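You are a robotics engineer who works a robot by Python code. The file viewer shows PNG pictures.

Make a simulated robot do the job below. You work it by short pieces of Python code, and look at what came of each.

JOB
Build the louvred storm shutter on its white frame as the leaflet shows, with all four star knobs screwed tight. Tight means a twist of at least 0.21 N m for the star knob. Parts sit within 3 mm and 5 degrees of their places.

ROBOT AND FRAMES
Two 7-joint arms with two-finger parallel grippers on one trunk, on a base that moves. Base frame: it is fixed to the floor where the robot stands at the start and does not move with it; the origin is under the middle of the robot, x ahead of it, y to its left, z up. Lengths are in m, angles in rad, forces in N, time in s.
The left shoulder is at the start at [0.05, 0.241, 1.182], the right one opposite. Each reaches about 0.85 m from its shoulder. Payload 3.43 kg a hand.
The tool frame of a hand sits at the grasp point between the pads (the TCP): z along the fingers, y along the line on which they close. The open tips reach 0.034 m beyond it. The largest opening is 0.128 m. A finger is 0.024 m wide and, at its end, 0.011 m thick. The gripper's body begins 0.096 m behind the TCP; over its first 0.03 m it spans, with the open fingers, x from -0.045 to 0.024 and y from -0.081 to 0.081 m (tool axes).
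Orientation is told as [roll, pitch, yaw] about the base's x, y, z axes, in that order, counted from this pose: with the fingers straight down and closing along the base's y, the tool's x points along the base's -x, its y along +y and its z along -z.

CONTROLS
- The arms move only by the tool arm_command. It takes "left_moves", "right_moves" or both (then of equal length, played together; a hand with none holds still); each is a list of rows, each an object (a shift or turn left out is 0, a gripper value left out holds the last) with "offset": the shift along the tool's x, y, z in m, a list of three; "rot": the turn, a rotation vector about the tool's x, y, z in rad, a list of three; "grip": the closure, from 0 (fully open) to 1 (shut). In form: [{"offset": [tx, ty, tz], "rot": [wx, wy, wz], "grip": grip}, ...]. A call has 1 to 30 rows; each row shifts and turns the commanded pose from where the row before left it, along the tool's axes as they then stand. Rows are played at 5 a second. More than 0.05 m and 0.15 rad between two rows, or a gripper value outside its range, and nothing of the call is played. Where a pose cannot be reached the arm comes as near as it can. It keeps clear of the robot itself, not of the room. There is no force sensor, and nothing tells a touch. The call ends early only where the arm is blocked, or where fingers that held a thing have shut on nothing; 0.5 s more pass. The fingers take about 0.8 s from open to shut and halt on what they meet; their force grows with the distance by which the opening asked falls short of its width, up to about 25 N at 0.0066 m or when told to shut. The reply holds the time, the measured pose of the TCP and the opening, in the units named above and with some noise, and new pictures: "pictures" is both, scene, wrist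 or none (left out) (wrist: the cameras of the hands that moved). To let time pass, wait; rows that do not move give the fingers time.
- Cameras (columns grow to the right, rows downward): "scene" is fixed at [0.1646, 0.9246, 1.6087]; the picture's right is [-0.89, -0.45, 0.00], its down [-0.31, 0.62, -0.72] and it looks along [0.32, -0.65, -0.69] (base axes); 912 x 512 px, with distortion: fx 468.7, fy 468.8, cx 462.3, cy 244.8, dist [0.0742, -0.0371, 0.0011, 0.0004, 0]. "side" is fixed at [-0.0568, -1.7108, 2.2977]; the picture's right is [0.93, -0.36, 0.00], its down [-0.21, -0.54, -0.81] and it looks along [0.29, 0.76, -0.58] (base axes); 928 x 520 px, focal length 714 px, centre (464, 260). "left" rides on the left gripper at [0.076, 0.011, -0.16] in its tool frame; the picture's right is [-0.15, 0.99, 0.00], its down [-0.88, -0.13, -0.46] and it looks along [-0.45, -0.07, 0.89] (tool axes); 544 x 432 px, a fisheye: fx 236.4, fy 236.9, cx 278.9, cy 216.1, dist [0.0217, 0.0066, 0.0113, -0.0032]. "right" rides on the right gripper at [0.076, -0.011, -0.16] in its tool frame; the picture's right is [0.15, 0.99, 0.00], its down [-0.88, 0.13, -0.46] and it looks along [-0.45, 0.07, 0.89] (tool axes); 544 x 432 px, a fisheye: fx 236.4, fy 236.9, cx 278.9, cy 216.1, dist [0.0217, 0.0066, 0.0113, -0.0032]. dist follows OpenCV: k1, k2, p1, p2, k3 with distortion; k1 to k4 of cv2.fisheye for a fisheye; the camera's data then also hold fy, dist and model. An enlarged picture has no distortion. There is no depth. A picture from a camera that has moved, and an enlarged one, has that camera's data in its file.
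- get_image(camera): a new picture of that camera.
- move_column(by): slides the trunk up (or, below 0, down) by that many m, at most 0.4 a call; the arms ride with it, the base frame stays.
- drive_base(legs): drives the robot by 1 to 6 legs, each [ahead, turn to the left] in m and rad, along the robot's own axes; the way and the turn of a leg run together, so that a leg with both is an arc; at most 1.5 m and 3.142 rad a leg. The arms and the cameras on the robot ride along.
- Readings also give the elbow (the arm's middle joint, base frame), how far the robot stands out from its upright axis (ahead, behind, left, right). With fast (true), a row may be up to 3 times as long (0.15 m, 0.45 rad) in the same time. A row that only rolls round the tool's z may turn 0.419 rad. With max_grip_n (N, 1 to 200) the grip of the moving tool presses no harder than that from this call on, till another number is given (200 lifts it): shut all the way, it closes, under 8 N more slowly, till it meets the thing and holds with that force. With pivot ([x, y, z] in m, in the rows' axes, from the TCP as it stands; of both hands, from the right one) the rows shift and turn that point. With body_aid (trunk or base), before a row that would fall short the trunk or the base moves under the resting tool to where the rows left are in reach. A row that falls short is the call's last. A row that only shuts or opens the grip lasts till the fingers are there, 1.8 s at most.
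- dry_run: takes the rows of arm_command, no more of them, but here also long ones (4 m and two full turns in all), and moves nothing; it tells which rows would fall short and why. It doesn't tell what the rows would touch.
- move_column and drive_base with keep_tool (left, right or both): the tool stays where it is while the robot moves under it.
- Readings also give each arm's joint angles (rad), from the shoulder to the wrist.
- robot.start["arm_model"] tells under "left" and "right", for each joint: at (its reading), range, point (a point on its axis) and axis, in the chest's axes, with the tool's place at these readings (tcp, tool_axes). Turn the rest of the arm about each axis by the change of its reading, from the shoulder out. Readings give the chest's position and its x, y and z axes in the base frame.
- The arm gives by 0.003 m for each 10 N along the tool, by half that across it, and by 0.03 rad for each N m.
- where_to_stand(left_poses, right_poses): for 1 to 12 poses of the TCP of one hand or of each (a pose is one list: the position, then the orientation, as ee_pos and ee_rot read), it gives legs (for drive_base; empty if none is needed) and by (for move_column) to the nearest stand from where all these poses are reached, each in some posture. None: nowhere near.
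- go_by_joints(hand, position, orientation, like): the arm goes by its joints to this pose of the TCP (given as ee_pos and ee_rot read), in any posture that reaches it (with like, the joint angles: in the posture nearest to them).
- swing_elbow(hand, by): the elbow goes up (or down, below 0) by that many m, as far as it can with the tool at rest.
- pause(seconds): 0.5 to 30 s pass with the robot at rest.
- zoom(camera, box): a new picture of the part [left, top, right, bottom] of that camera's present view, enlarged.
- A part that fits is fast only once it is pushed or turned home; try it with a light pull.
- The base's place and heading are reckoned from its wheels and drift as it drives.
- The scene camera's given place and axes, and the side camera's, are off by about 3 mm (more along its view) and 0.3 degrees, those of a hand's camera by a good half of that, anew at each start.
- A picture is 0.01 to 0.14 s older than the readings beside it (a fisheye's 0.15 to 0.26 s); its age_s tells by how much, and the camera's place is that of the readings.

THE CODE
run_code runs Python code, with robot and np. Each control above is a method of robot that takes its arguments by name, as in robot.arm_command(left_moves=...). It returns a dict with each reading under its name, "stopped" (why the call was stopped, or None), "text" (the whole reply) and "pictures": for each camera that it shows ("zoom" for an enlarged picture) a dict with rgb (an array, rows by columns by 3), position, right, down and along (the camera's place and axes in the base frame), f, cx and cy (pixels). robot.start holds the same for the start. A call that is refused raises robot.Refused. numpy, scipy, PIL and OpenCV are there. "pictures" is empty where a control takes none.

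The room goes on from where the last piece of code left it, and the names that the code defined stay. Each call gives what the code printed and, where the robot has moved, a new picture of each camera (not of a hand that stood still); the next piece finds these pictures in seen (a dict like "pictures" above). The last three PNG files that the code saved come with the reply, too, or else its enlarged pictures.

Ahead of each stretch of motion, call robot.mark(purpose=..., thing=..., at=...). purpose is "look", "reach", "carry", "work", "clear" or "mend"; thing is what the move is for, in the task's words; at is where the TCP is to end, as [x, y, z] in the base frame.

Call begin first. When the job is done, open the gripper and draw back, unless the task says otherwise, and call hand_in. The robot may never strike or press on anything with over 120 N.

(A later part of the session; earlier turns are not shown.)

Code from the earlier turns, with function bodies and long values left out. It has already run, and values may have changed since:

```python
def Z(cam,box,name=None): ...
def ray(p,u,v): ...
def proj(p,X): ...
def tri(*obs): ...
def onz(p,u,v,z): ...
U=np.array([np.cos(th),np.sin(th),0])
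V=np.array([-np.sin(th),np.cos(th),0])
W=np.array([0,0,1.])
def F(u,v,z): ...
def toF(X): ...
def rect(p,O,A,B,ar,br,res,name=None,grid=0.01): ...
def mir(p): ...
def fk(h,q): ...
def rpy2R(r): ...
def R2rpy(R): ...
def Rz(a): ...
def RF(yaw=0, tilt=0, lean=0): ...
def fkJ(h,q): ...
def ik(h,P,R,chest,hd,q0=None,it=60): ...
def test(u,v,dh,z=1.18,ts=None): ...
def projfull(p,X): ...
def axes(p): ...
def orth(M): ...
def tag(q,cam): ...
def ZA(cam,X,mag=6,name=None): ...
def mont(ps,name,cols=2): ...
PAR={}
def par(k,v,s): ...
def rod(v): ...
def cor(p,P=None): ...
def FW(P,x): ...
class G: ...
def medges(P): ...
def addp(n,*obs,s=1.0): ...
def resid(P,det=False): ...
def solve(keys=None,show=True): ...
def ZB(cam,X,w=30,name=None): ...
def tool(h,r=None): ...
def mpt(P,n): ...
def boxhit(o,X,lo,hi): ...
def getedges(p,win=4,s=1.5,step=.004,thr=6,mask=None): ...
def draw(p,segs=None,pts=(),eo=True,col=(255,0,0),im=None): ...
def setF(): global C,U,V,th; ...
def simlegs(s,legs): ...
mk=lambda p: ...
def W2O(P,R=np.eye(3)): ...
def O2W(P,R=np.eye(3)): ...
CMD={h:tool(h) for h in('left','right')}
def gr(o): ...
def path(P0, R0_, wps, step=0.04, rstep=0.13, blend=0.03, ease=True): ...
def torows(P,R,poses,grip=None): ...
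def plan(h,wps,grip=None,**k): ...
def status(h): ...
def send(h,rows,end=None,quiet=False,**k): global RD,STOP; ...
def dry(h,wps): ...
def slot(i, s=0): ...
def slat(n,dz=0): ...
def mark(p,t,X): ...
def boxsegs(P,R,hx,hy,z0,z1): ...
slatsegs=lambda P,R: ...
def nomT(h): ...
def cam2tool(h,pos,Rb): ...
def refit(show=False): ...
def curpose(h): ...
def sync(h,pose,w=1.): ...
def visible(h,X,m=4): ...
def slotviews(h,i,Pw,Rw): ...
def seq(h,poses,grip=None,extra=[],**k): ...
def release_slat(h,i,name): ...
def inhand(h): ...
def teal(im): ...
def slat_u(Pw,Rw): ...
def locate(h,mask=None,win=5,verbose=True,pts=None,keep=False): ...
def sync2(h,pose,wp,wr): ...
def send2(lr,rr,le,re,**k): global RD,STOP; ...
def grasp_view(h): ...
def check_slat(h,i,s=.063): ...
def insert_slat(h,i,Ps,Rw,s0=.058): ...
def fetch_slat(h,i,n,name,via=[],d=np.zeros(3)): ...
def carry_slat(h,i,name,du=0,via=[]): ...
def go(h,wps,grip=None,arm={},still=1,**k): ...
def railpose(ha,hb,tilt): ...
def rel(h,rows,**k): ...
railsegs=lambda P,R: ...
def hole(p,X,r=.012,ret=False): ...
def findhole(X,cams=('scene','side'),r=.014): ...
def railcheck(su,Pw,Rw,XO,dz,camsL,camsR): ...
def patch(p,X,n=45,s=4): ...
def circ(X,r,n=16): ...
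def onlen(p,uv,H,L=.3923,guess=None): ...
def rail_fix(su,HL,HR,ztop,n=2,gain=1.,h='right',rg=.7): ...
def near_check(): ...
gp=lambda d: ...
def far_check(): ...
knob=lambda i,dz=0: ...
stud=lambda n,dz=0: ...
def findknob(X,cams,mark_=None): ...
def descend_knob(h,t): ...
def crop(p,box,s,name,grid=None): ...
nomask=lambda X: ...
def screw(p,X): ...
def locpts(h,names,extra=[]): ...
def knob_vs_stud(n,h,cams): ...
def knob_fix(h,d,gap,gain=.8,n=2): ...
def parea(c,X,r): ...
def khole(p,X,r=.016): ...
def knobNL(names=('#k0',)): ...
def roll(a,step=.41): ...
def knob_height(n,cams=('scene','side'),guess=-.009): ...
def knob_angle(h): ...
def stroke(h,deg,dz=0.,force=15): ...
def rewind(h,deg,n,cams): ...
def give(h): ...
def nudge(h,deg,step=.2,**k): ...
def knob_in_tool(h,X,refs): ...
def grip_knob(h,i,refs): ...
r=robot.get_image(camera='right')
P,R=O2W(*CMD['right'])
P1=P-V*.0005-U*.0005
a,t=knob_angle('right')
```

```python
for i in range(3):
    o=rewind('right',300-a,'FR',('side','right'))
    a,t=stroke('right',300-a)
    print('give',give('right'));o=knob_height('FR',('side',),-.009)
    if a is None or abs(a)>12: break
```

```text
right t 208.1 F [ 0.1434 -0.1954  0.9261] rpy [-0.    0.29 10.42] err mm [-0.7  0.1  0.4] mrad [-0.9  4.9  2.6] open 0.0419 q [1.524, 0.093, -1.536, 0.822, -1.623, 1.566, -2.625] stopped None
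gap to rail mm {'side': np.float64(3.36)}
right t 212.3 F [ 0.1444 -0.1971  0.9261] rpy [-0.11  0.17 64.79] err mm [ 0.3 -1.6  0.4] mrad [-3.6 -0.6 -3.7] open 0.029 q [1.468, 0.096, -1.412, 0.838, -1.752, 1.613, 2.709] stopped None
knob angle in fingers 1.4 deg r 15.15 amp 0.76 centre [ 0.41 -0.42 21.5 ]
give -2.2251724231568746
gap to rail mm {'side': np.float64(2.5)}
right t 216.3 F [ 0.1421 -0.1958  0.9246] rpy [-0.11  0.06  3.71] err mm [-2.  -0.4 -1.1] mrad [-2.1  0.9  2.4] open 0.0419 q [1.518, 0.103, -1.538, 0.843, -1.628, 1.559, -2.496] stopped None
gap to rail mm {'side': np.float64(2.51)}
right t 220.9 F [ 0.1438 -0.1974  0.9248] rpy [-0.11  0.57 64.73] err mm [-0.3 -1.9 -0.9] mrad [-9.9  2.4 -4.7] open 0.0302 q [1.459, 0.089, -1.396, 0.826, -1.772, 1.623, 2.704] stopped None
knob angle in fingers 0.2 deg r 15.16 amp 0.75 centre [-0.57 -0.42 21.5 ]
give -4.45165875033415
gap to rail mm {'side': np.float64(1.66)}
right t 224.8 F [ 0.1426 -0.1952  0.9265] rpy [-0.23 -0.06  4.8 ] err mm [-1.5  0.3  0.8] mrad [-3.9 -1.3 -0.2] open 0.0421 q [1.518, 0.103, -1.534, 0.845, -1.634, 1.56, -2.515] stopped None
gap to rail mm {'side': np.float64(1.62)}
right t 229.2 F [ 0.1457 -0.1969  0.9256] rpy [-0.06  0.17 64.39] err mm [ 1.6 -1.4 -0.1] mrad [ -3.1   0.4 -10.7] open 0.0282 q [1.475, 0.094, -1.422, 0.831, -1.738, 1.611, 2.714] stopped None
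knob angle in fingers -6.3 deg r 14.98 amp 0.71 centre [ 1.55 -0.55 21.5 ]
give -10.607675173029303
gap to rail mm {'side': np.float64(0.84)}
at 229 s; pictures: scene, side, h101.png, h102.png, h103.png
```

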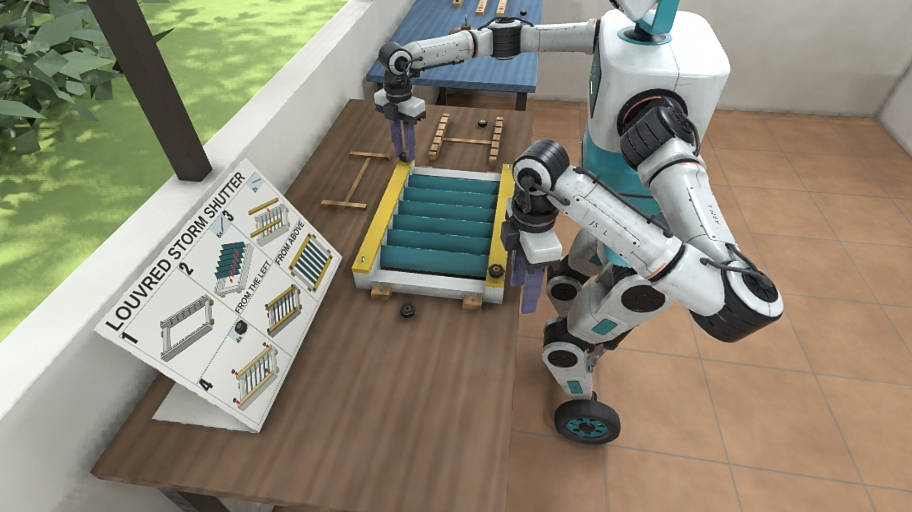

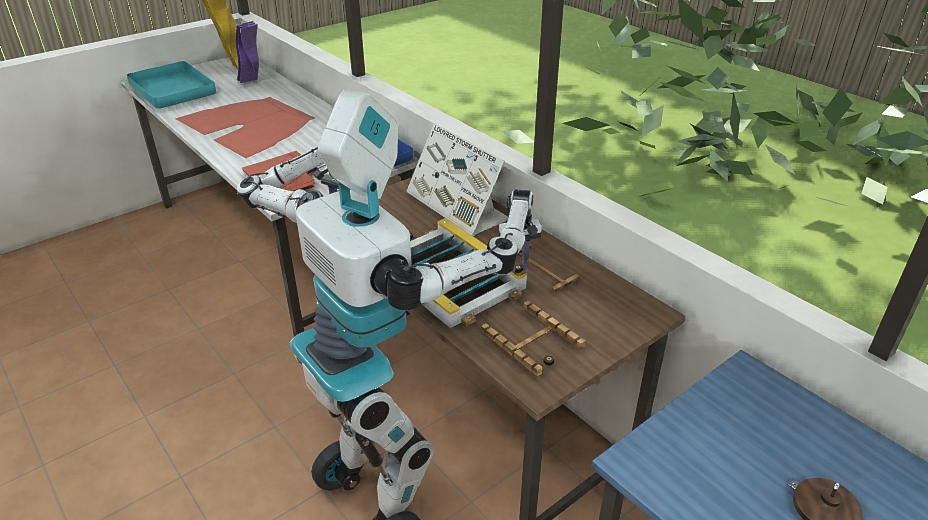

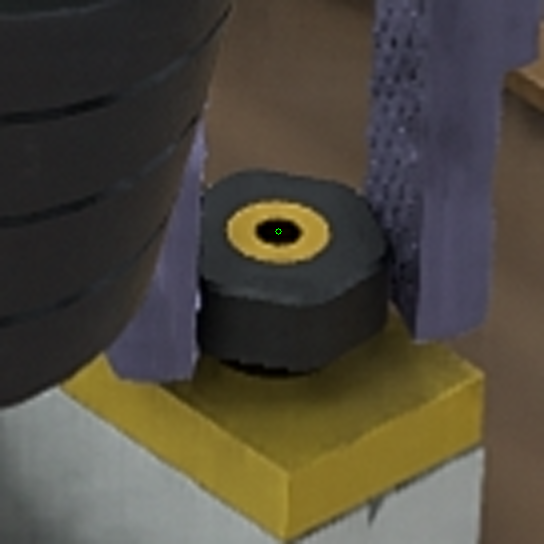

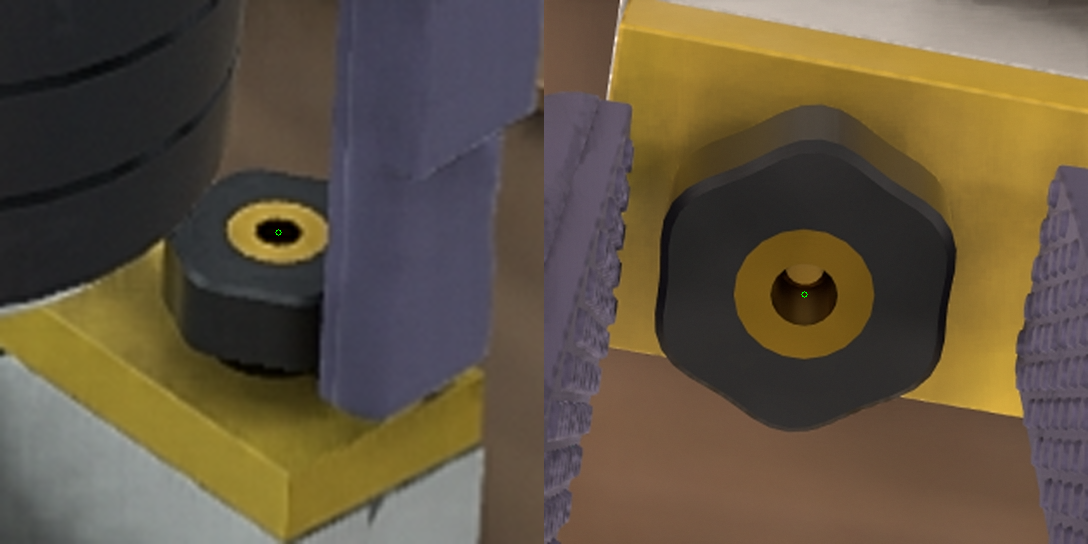

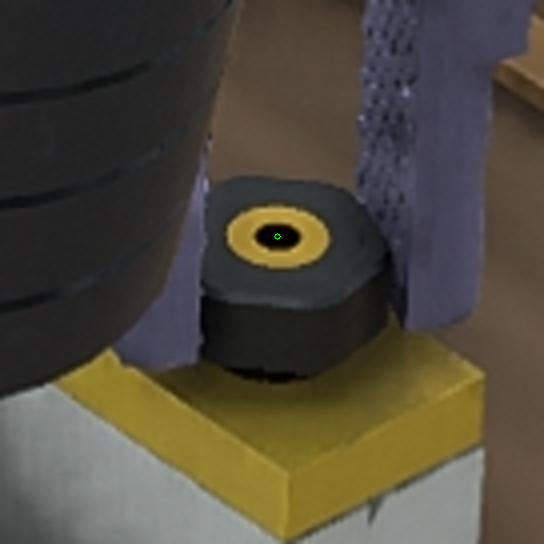

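```python
o=rewind('right',300-a,'FR',('side',))
a,t=stroke('right',300-a)
print('give',give('right'));o=knob_height('FR',('side','right'),-.010)
```

```text
right t 233.0 F [ 0.1425 -0.1943  0.9274] rpy [ 0.11  0.17 11.39] err mm [-1.6  1.2  1.7] mrad [1.4 3.3 2. ] open 0.0423 q [1.525, 0.096, -1.539, 0.831, -1.62, 1.562, -2.637] stopped None
gap to rail mm {'side': np.float64(0.84)}
right t 237.2 F [ 0.1455 -0.1975  0.9272] rpy [-0.23  0.23 64.96] err mm [ 1.4 -2.   1.5] mrad [-5.3 -2.  -0.7] open 0.0291 q [1.47, 0.098, -1.414, 0.841, -1.751, 1.614, 2.71] stopped None
knob angle in fingers 1.3 deg r 14.87 amp 0.73 centre [ 1.52 -0.62 21.5 ]
give -0.8856195830500042
gap to rail mm {'side': np.float64(-0.04)}
at 237 s; pictures: scene, side, h104.png, h105.png
```

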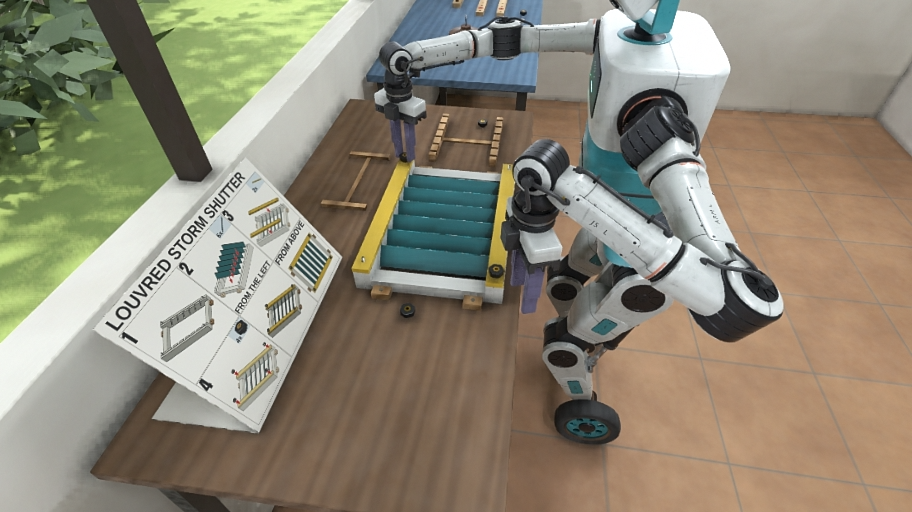

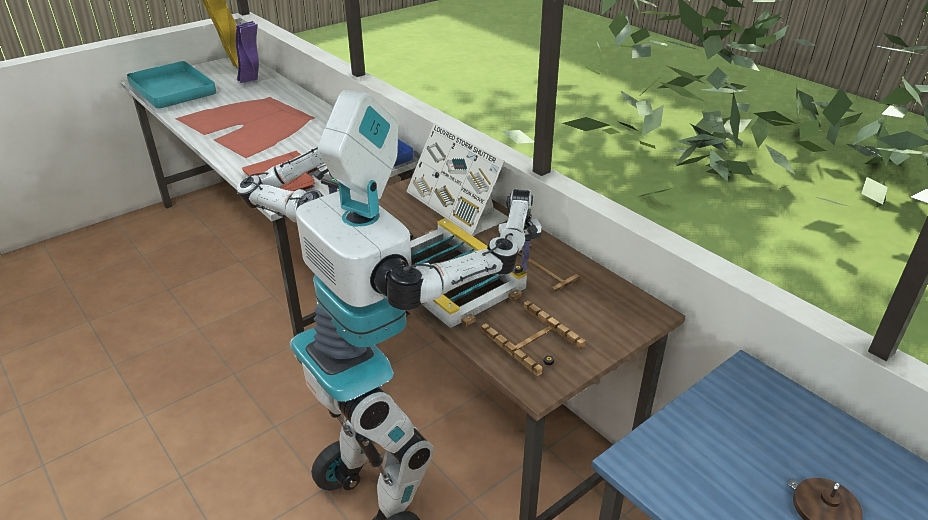

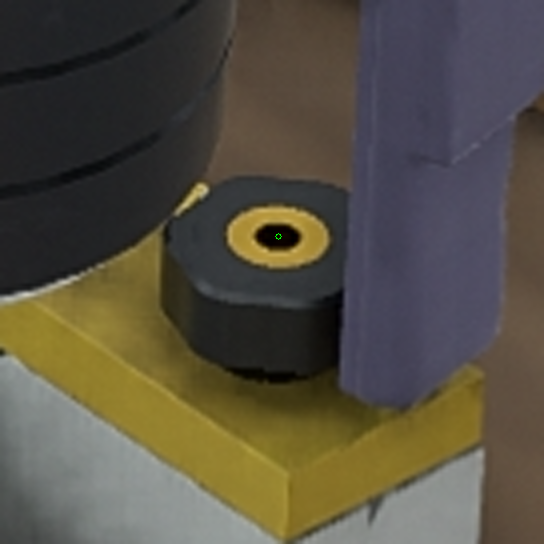

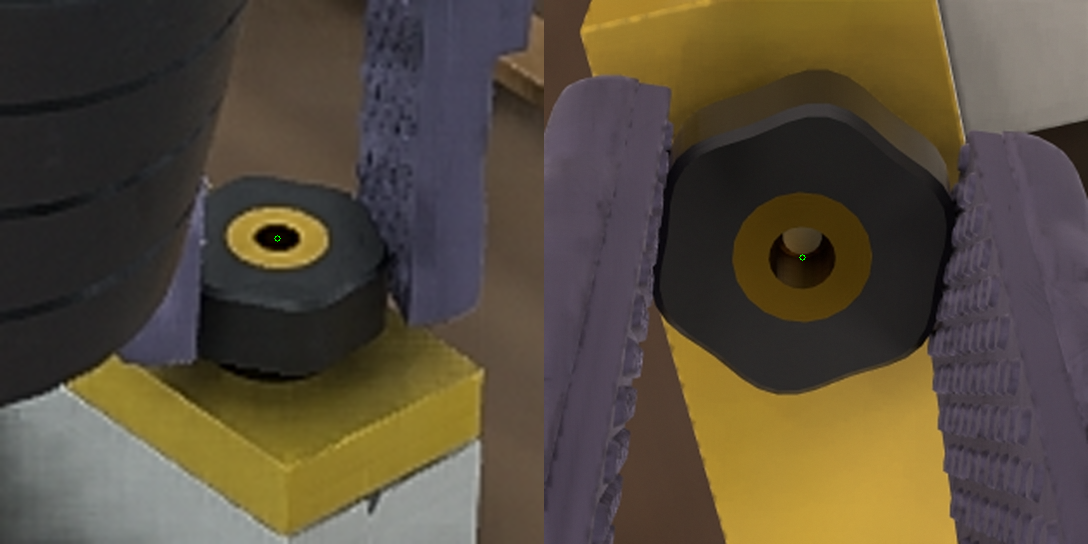

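```python
def regrip(h,deg,dz=.002):
    rows=roll(-np.radians(deg))
    rel(h,[dict(grip=gr(.042))]+rows+[dict(offset=[0,0,dz]),dict(grip=1.)],max_grip_n=200)
    return knob_angle(h)
def tighten(h,room,first=24):
    used=0;st=first
    while used+st<=room:
        a,gv=nudge(h,st);used+=st;print('   used',used,'knob turned %.1f'%(used+a));st=12
        if a<-13: break
    return a,gv,used
a,t=regrip('right',120-a)
a,gv,used=tighten('right',115)
o=knob_height('FR',('scene','side','right'),-.011)
```

```text
right t 240.7 F [ 0.1443 -0.1955  0.9257] rpy [   0.23   -0.29 -176.31] err mm [ 0.2 -0.   2. ] mrad [-4.3  4.7 -0.2] open 0.0297 q [1.496, 0.091, -1.478, 0.819, -1.684, 1.588, 0.63] stopped None
knob angle in fingers -0.4 deg r 15.10 amp 0.67 centre [ 2.54 -0.45 21.5 ]
right t 241.7 F [ 0.1435 -0.1969  0.9261] rpy [  0.34  -0.11 160.02] err mm [-0.6 -1.4  2.4] mrad [-5.   3.9  5.5] open 0.0281 q [1.492, 0.091, -1.471, 0.824, -1.693, 1.592, 1.049] stopped None
knob angle in fingers -19.6 deg r 15.11 amp 0.70 centre [ 3.03 -0.44 21.5 ]
   give mrad 5.1
   used 24 knob turned 4.4
gap to rail mm {}
at 242 s; pictures: scene, right, side, h107.png
```

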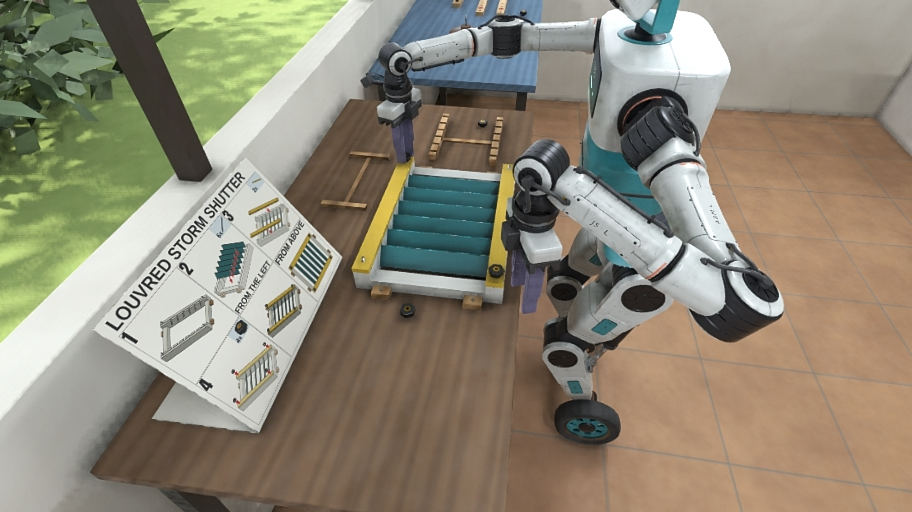

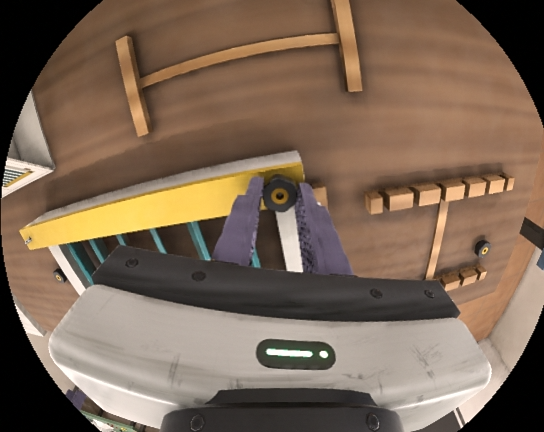

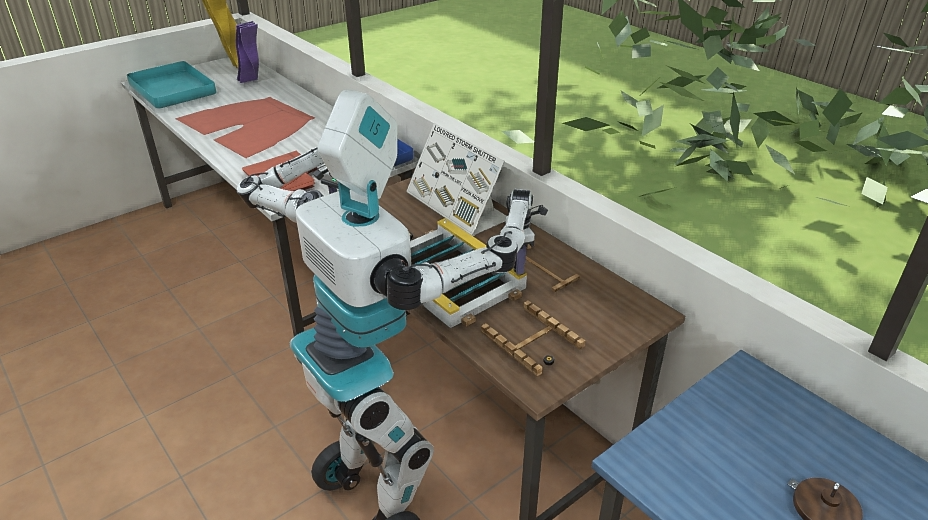

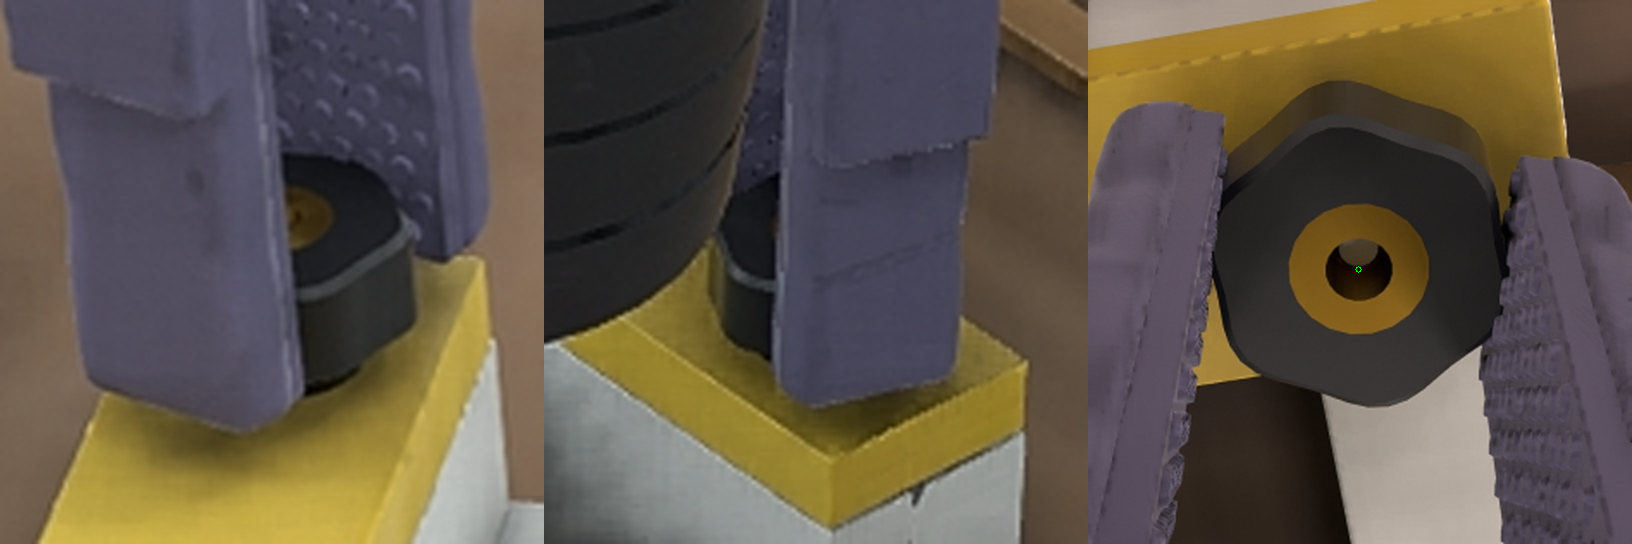

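```python
for i in range(2):
    a,gv=nudge('right',10);used+=10;print('   used',used,'knob turned %.1f'%(used+a))
o=knob_height('FR',('scene','side','right'),-.011)
```

```text
right t 242.2 F [ 0.1434 -0.1966  0.9261] rpy [  0.4   -0.11 150.5 ] err mm [-0.7 -1.1  2.4] mrad [-5.1  5.2 14. ] open 0.028 q [1.491, 0.091, -1.468, 0.824, -1.695, 1.593, 1.213] stopped None
knob angle in fingers -19.7 deg r 15.71 amp 0.69 centre [ 3.35 -0.49 21.5 ]
   give mrad 13.5
   used 34 knob turned 14.3
right t 243.2 F [ 0.143  -0.1951  0.9248] rpy [  0.29  -0.17 140.13] err mm [-1.2  0.4  1.1] mrad [-1.9  5.5  7.6] open 0.0281 q [1.489, 0.091, -1.463, 0.826, -1.696, 1.595, 1.396] stopped None
knob angle in fingers -23.9 deg r 15.46 amp 0.75 centre [ 4.01 -0.49 21.5 ]
   give mrad 7.4
   used 44 knob turned 20.1
gap to rail mm {'scene': np.float64(-0.09)}
at 243 s; pictures: scene, right, side, h109.png
```

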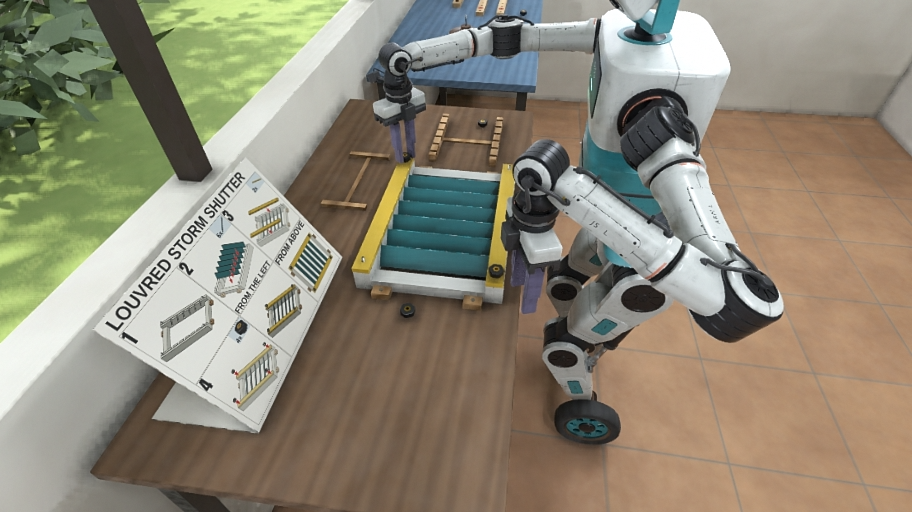

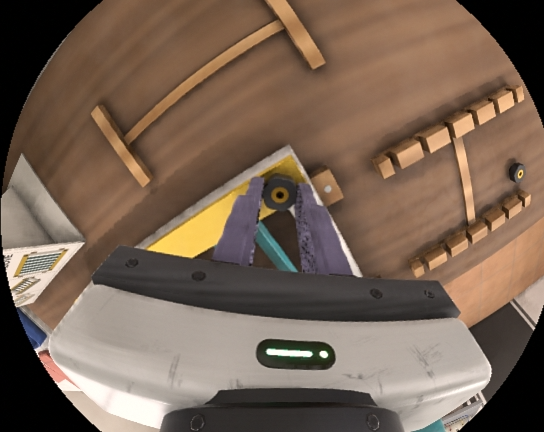

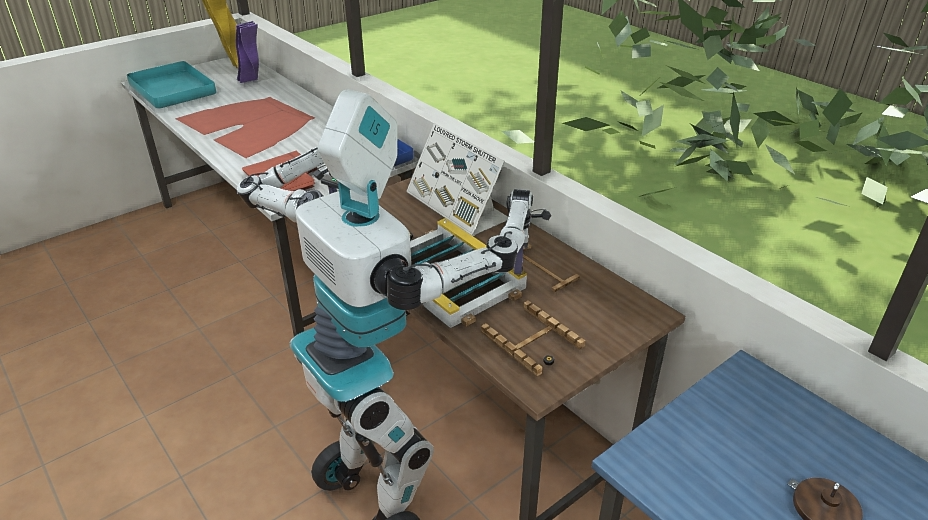

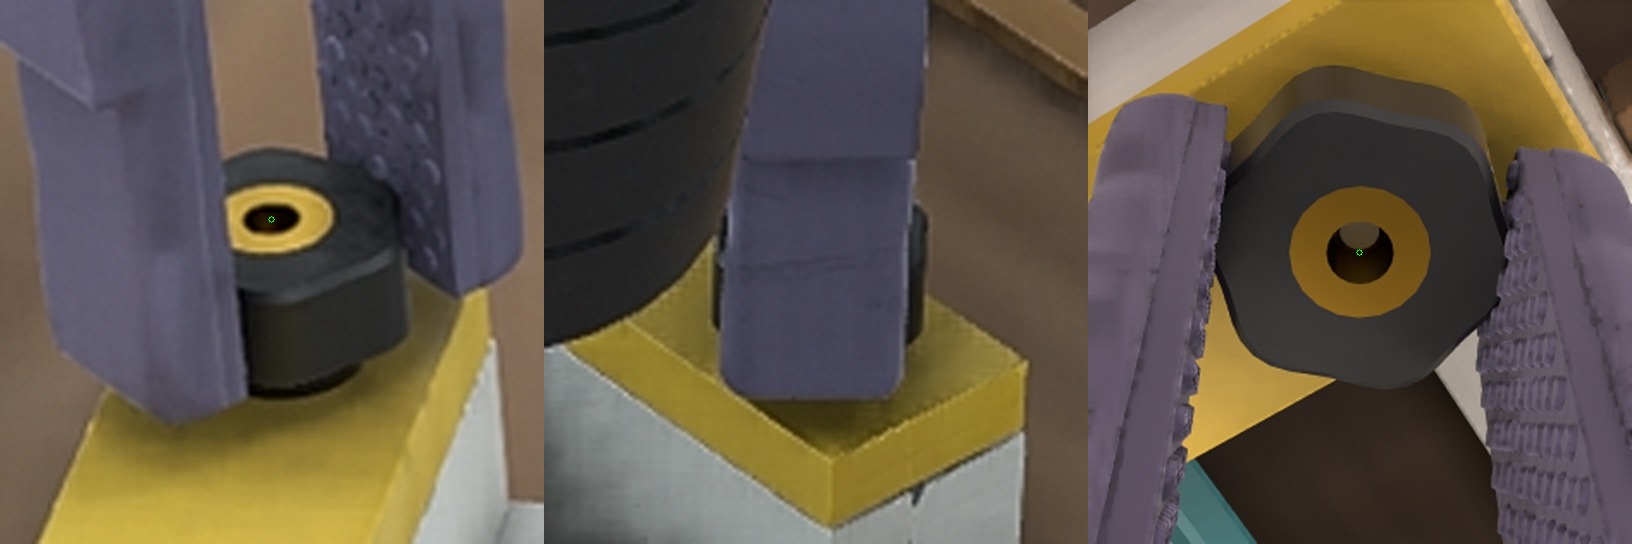

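```python
def tighten2(h,used,turned,a,room,st=12):
    while used+st<=room:
        a2,gv=nudge(h,st);used+=st;sl=(a2-a+30+st/2)%60-30-st/2;a=a2;turned+=st+sl;print('   used',used,'step turned %.1f total %.1f'%(st+sl,turned))
        if st+sl<3: break
    return a,gv,used,turned
a,gv,used,turned=tighten2('right',used,used+a,a,116)
o=knob_height('FR',('scene','side','right'),-.011)
```

```text
right t 243.9 F [ 0.143  -0.1949  0.9253] rpy [ -0.06   0.   128.56] err mm [-1.1  0.6  1.6] mrad [ 0.6 -0.8 15. ] open 0.0298 q [1.487, 0.101, -1.457, 0.843, -1.703, 1.59, 1.606] stopped None
knob angle in fingers 25.9 deg r 15.09 amp 0.66 centre [ 4.36 -0.57 21.5 ]
   give mrad 15.0
   used 56 step turned 1.8 total 21.9
gap to rail mm {'scene': np.float64(-0.07)}
at 244 s; pictures: scene, right, side, h110.png
```

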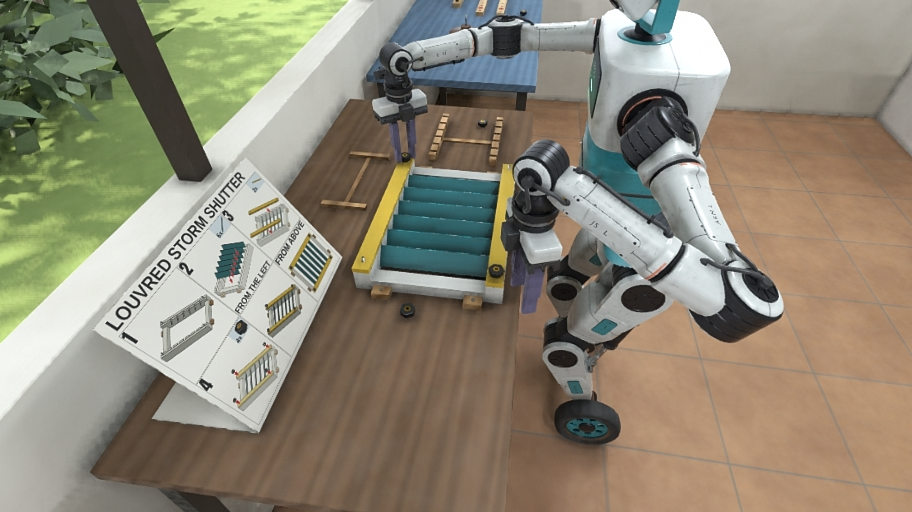

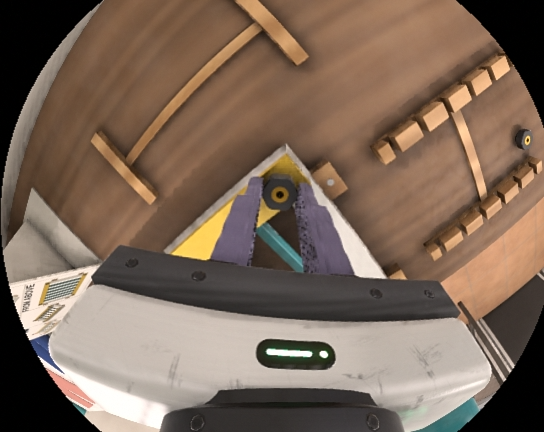

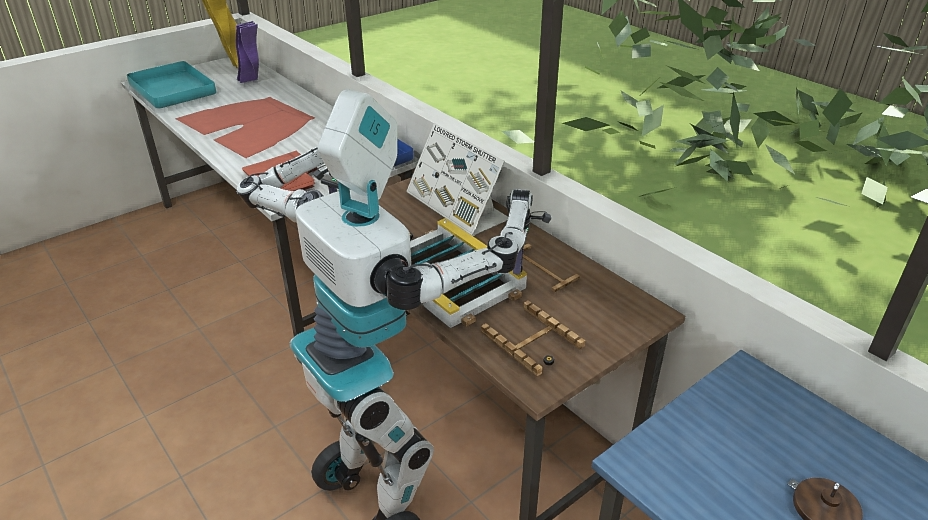

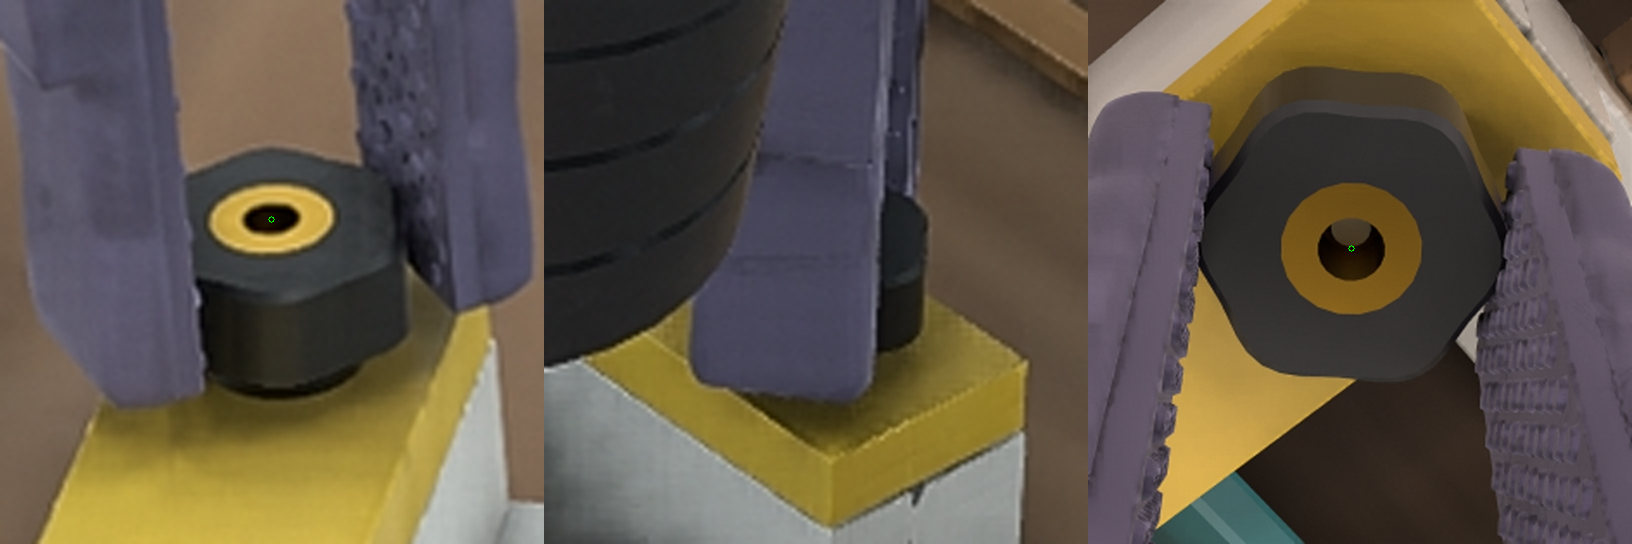

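```python
a0=a
a,gv=nudge('right',44,step=.16);print('turned further %.1f'%((a-a0+44+30)%60-30))
o=knob_height('FR',('scene','side','right'),-.011)
```

```text
right t 245.3 F [ 0.1448 -0.1963  0.9278] rpy [-0.17 -0.11 84.27] err mm [ 0.7 -0.8  4.1] mrad [ 1.7 -3.2  9.9] open 0.0298 q [1.482, 0.096, -1.44, 0.836, -1.719, 1.599, 2.372] stopped None
knob angle in fingers -17.9 deg r 14.87 amp 0.68 centre [ 4.37 -0.7  21.5 ]
   give mrad 10.5
turned further 0.3
gap to rail mm {'scene': np.float64(-0.1), 'side': np.float64(-0.04)}
at 245 s; pictures: scene, right, side, h111.png
```

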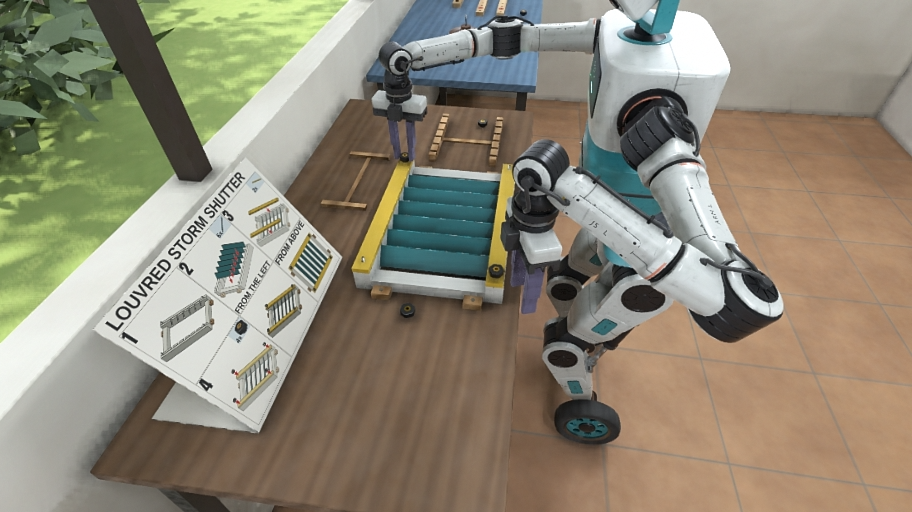

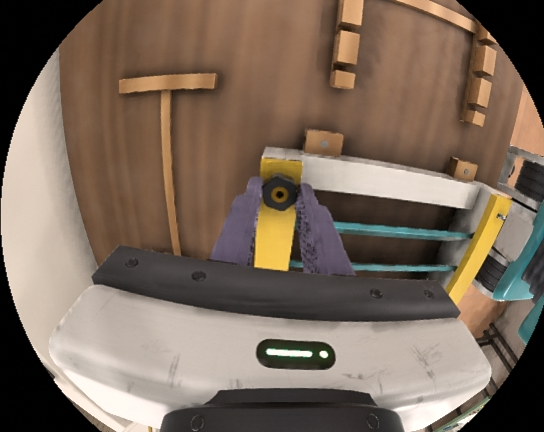

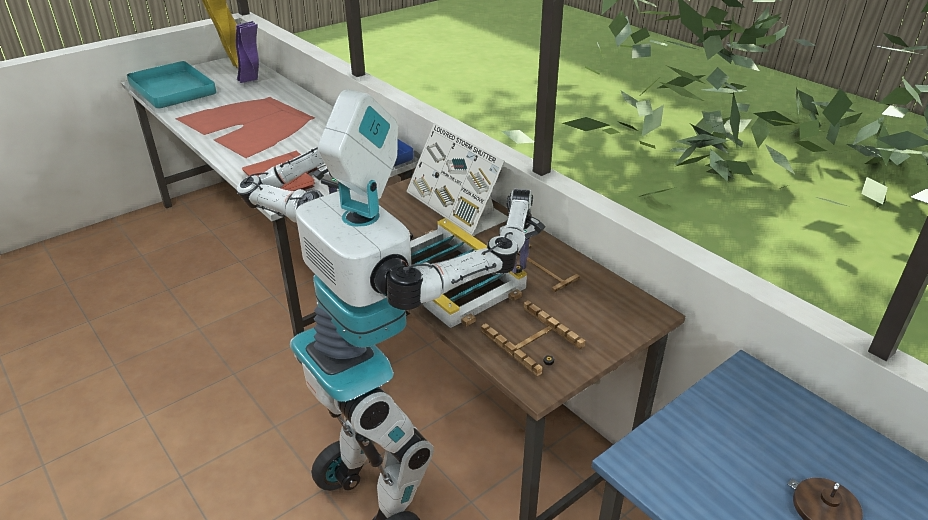

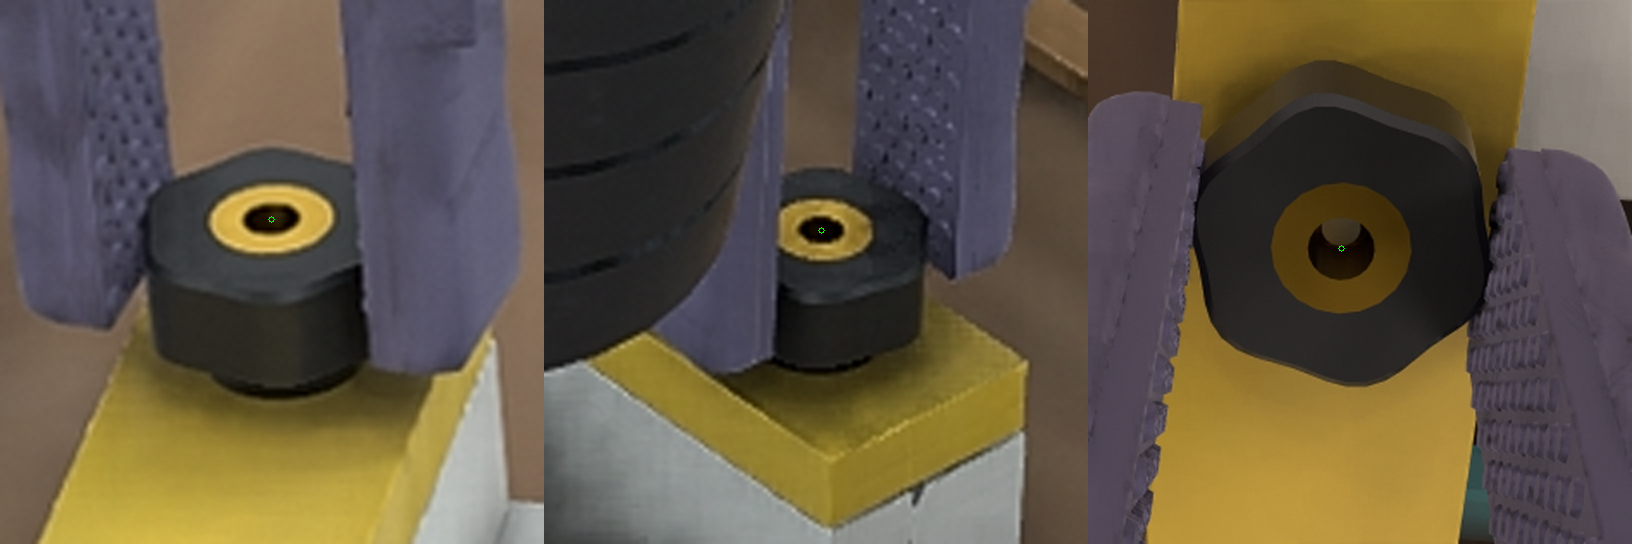

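```python
P_,R_=O2W(*CMD['right'])
wps=[(P_+W*.055,R_),(knob(3,.085),RF(-169)),(knob(3,.022),RF(-169))]
r=dry('right',wps+[(knob(3),RF(-169)),(knob(3,.1),RF(-169)),((knob(3,.1)+stud('NR',.03))/2,RF(-50)),(stud('NR',.03),RF(70)),(stud('NR',-.01),RF(70))])
p=ZA('side',PAR['#k3']);p2=ZA('scene',PAR['#k3']);mont([p['rgb'],p2['rgb']],'k3.png',2)
```

```text
every row is in reach
at 245 s; pictures: scene, side, k3.png
```

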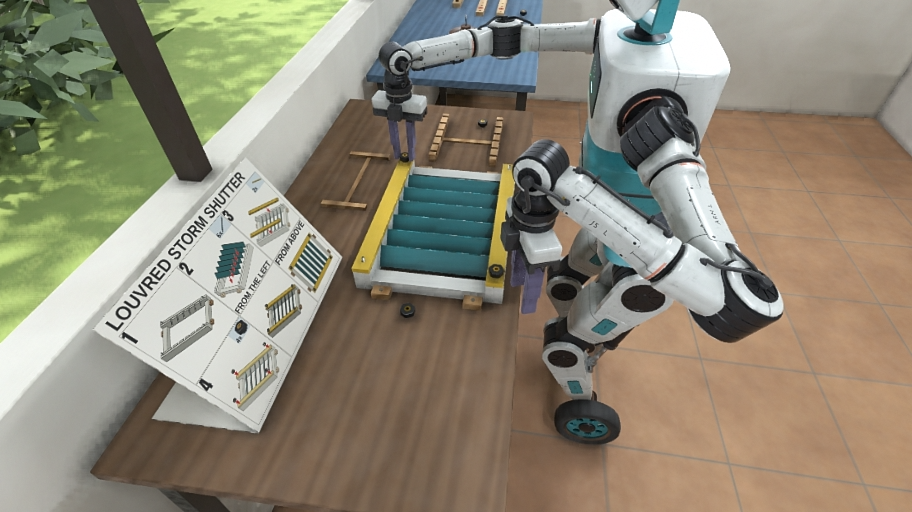

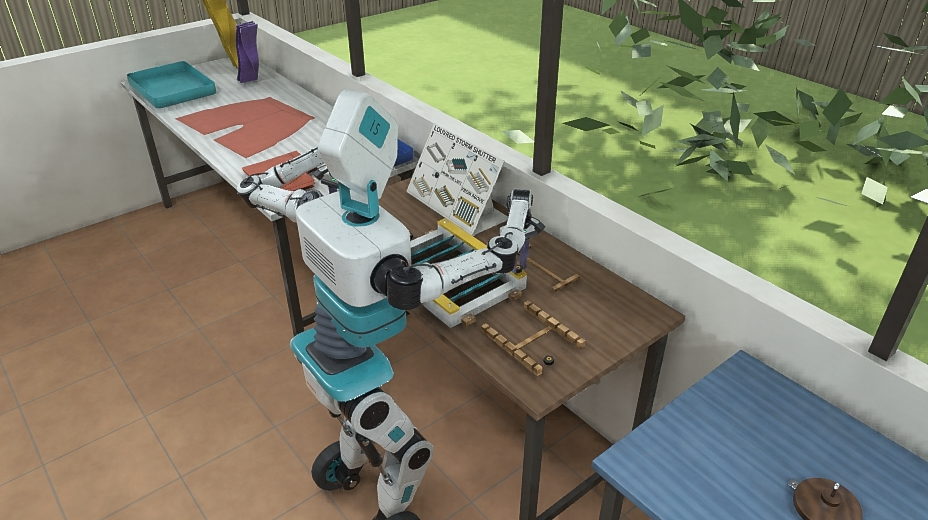

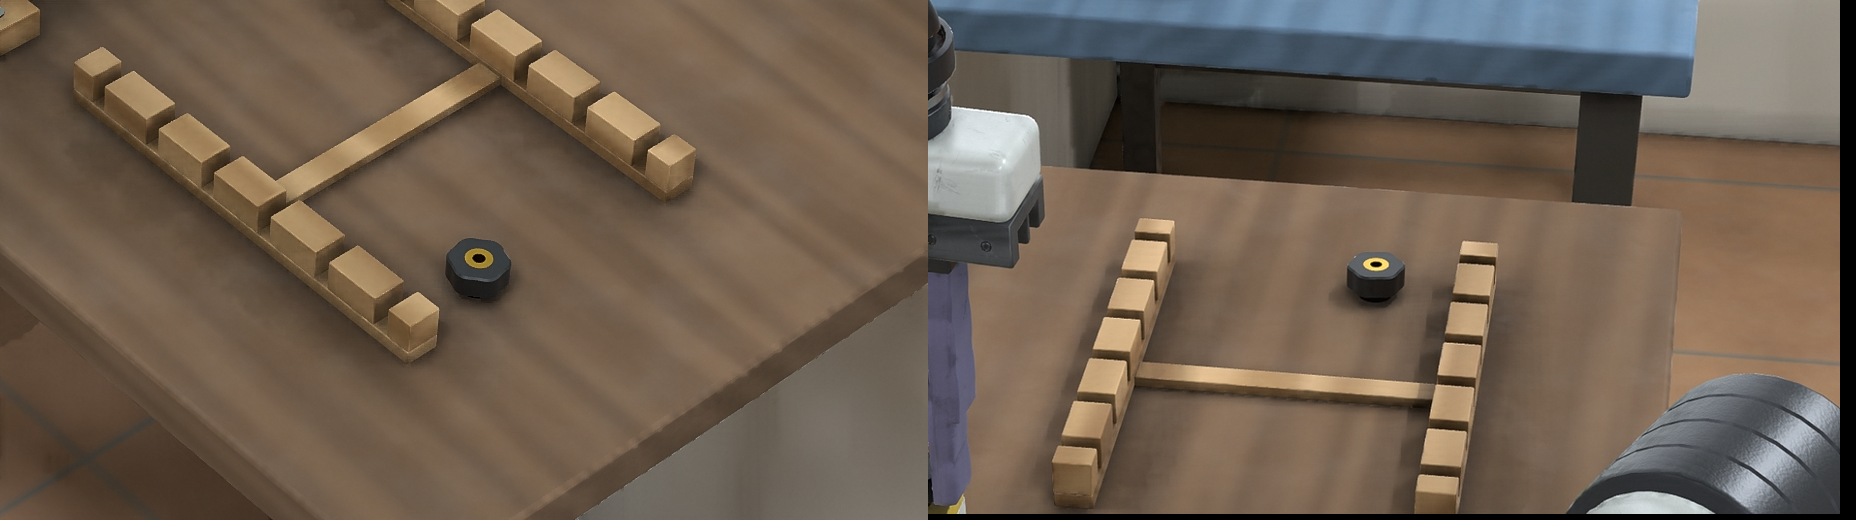

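```python
mark('clear','second star knob',P_+W*.055)
rel('right',[dict(grip=gr(.0445)),dict(offset=[0,0,-.008]),dict(offset=[0,0,-.017])])
mark('reach','third star knob',knob(3))
go('right',wps,step=.04,still=2)
t,Pw,Rw=knob_in_tool('right',PAR['#k3'],['#k3','#scNR','#scFR'])
```

```text
right t 247.3 F [ 0.1427 -0.1936  0.95  ] rpy [ 0.29  0.06 83.76] err mm [-1.4  1.9  1.3] mrad [-0.5  5.1  0.9] open 0.0447 q [1.518, 0.089, -1.426, 0.829, -1.7, 1.642, 2.381] stopped None
right t 251.6 F [-0.0381 -0.5238  0.8837] rpy [   0.06   -0.17 -169.09] err mm [-3.2  3.   1.9] mrad [-1.6  2.7 -1.6] open 0.0447 q [1.279, 1.267, -1.417, 1.792, -1.682, 1.471, 0.304] stopped None
locpts ['#k3'] [-1.   3.4  0.5 -0.2 -0.1 -0. ] [-0.1  0.2]
knob in tool mm [ 3.5153  3.4335 47.3765] vs model [0.038  0.0217 0.    ] ['right', 'side']
at 252 s; pictures: scene, right, side, h113.png
```

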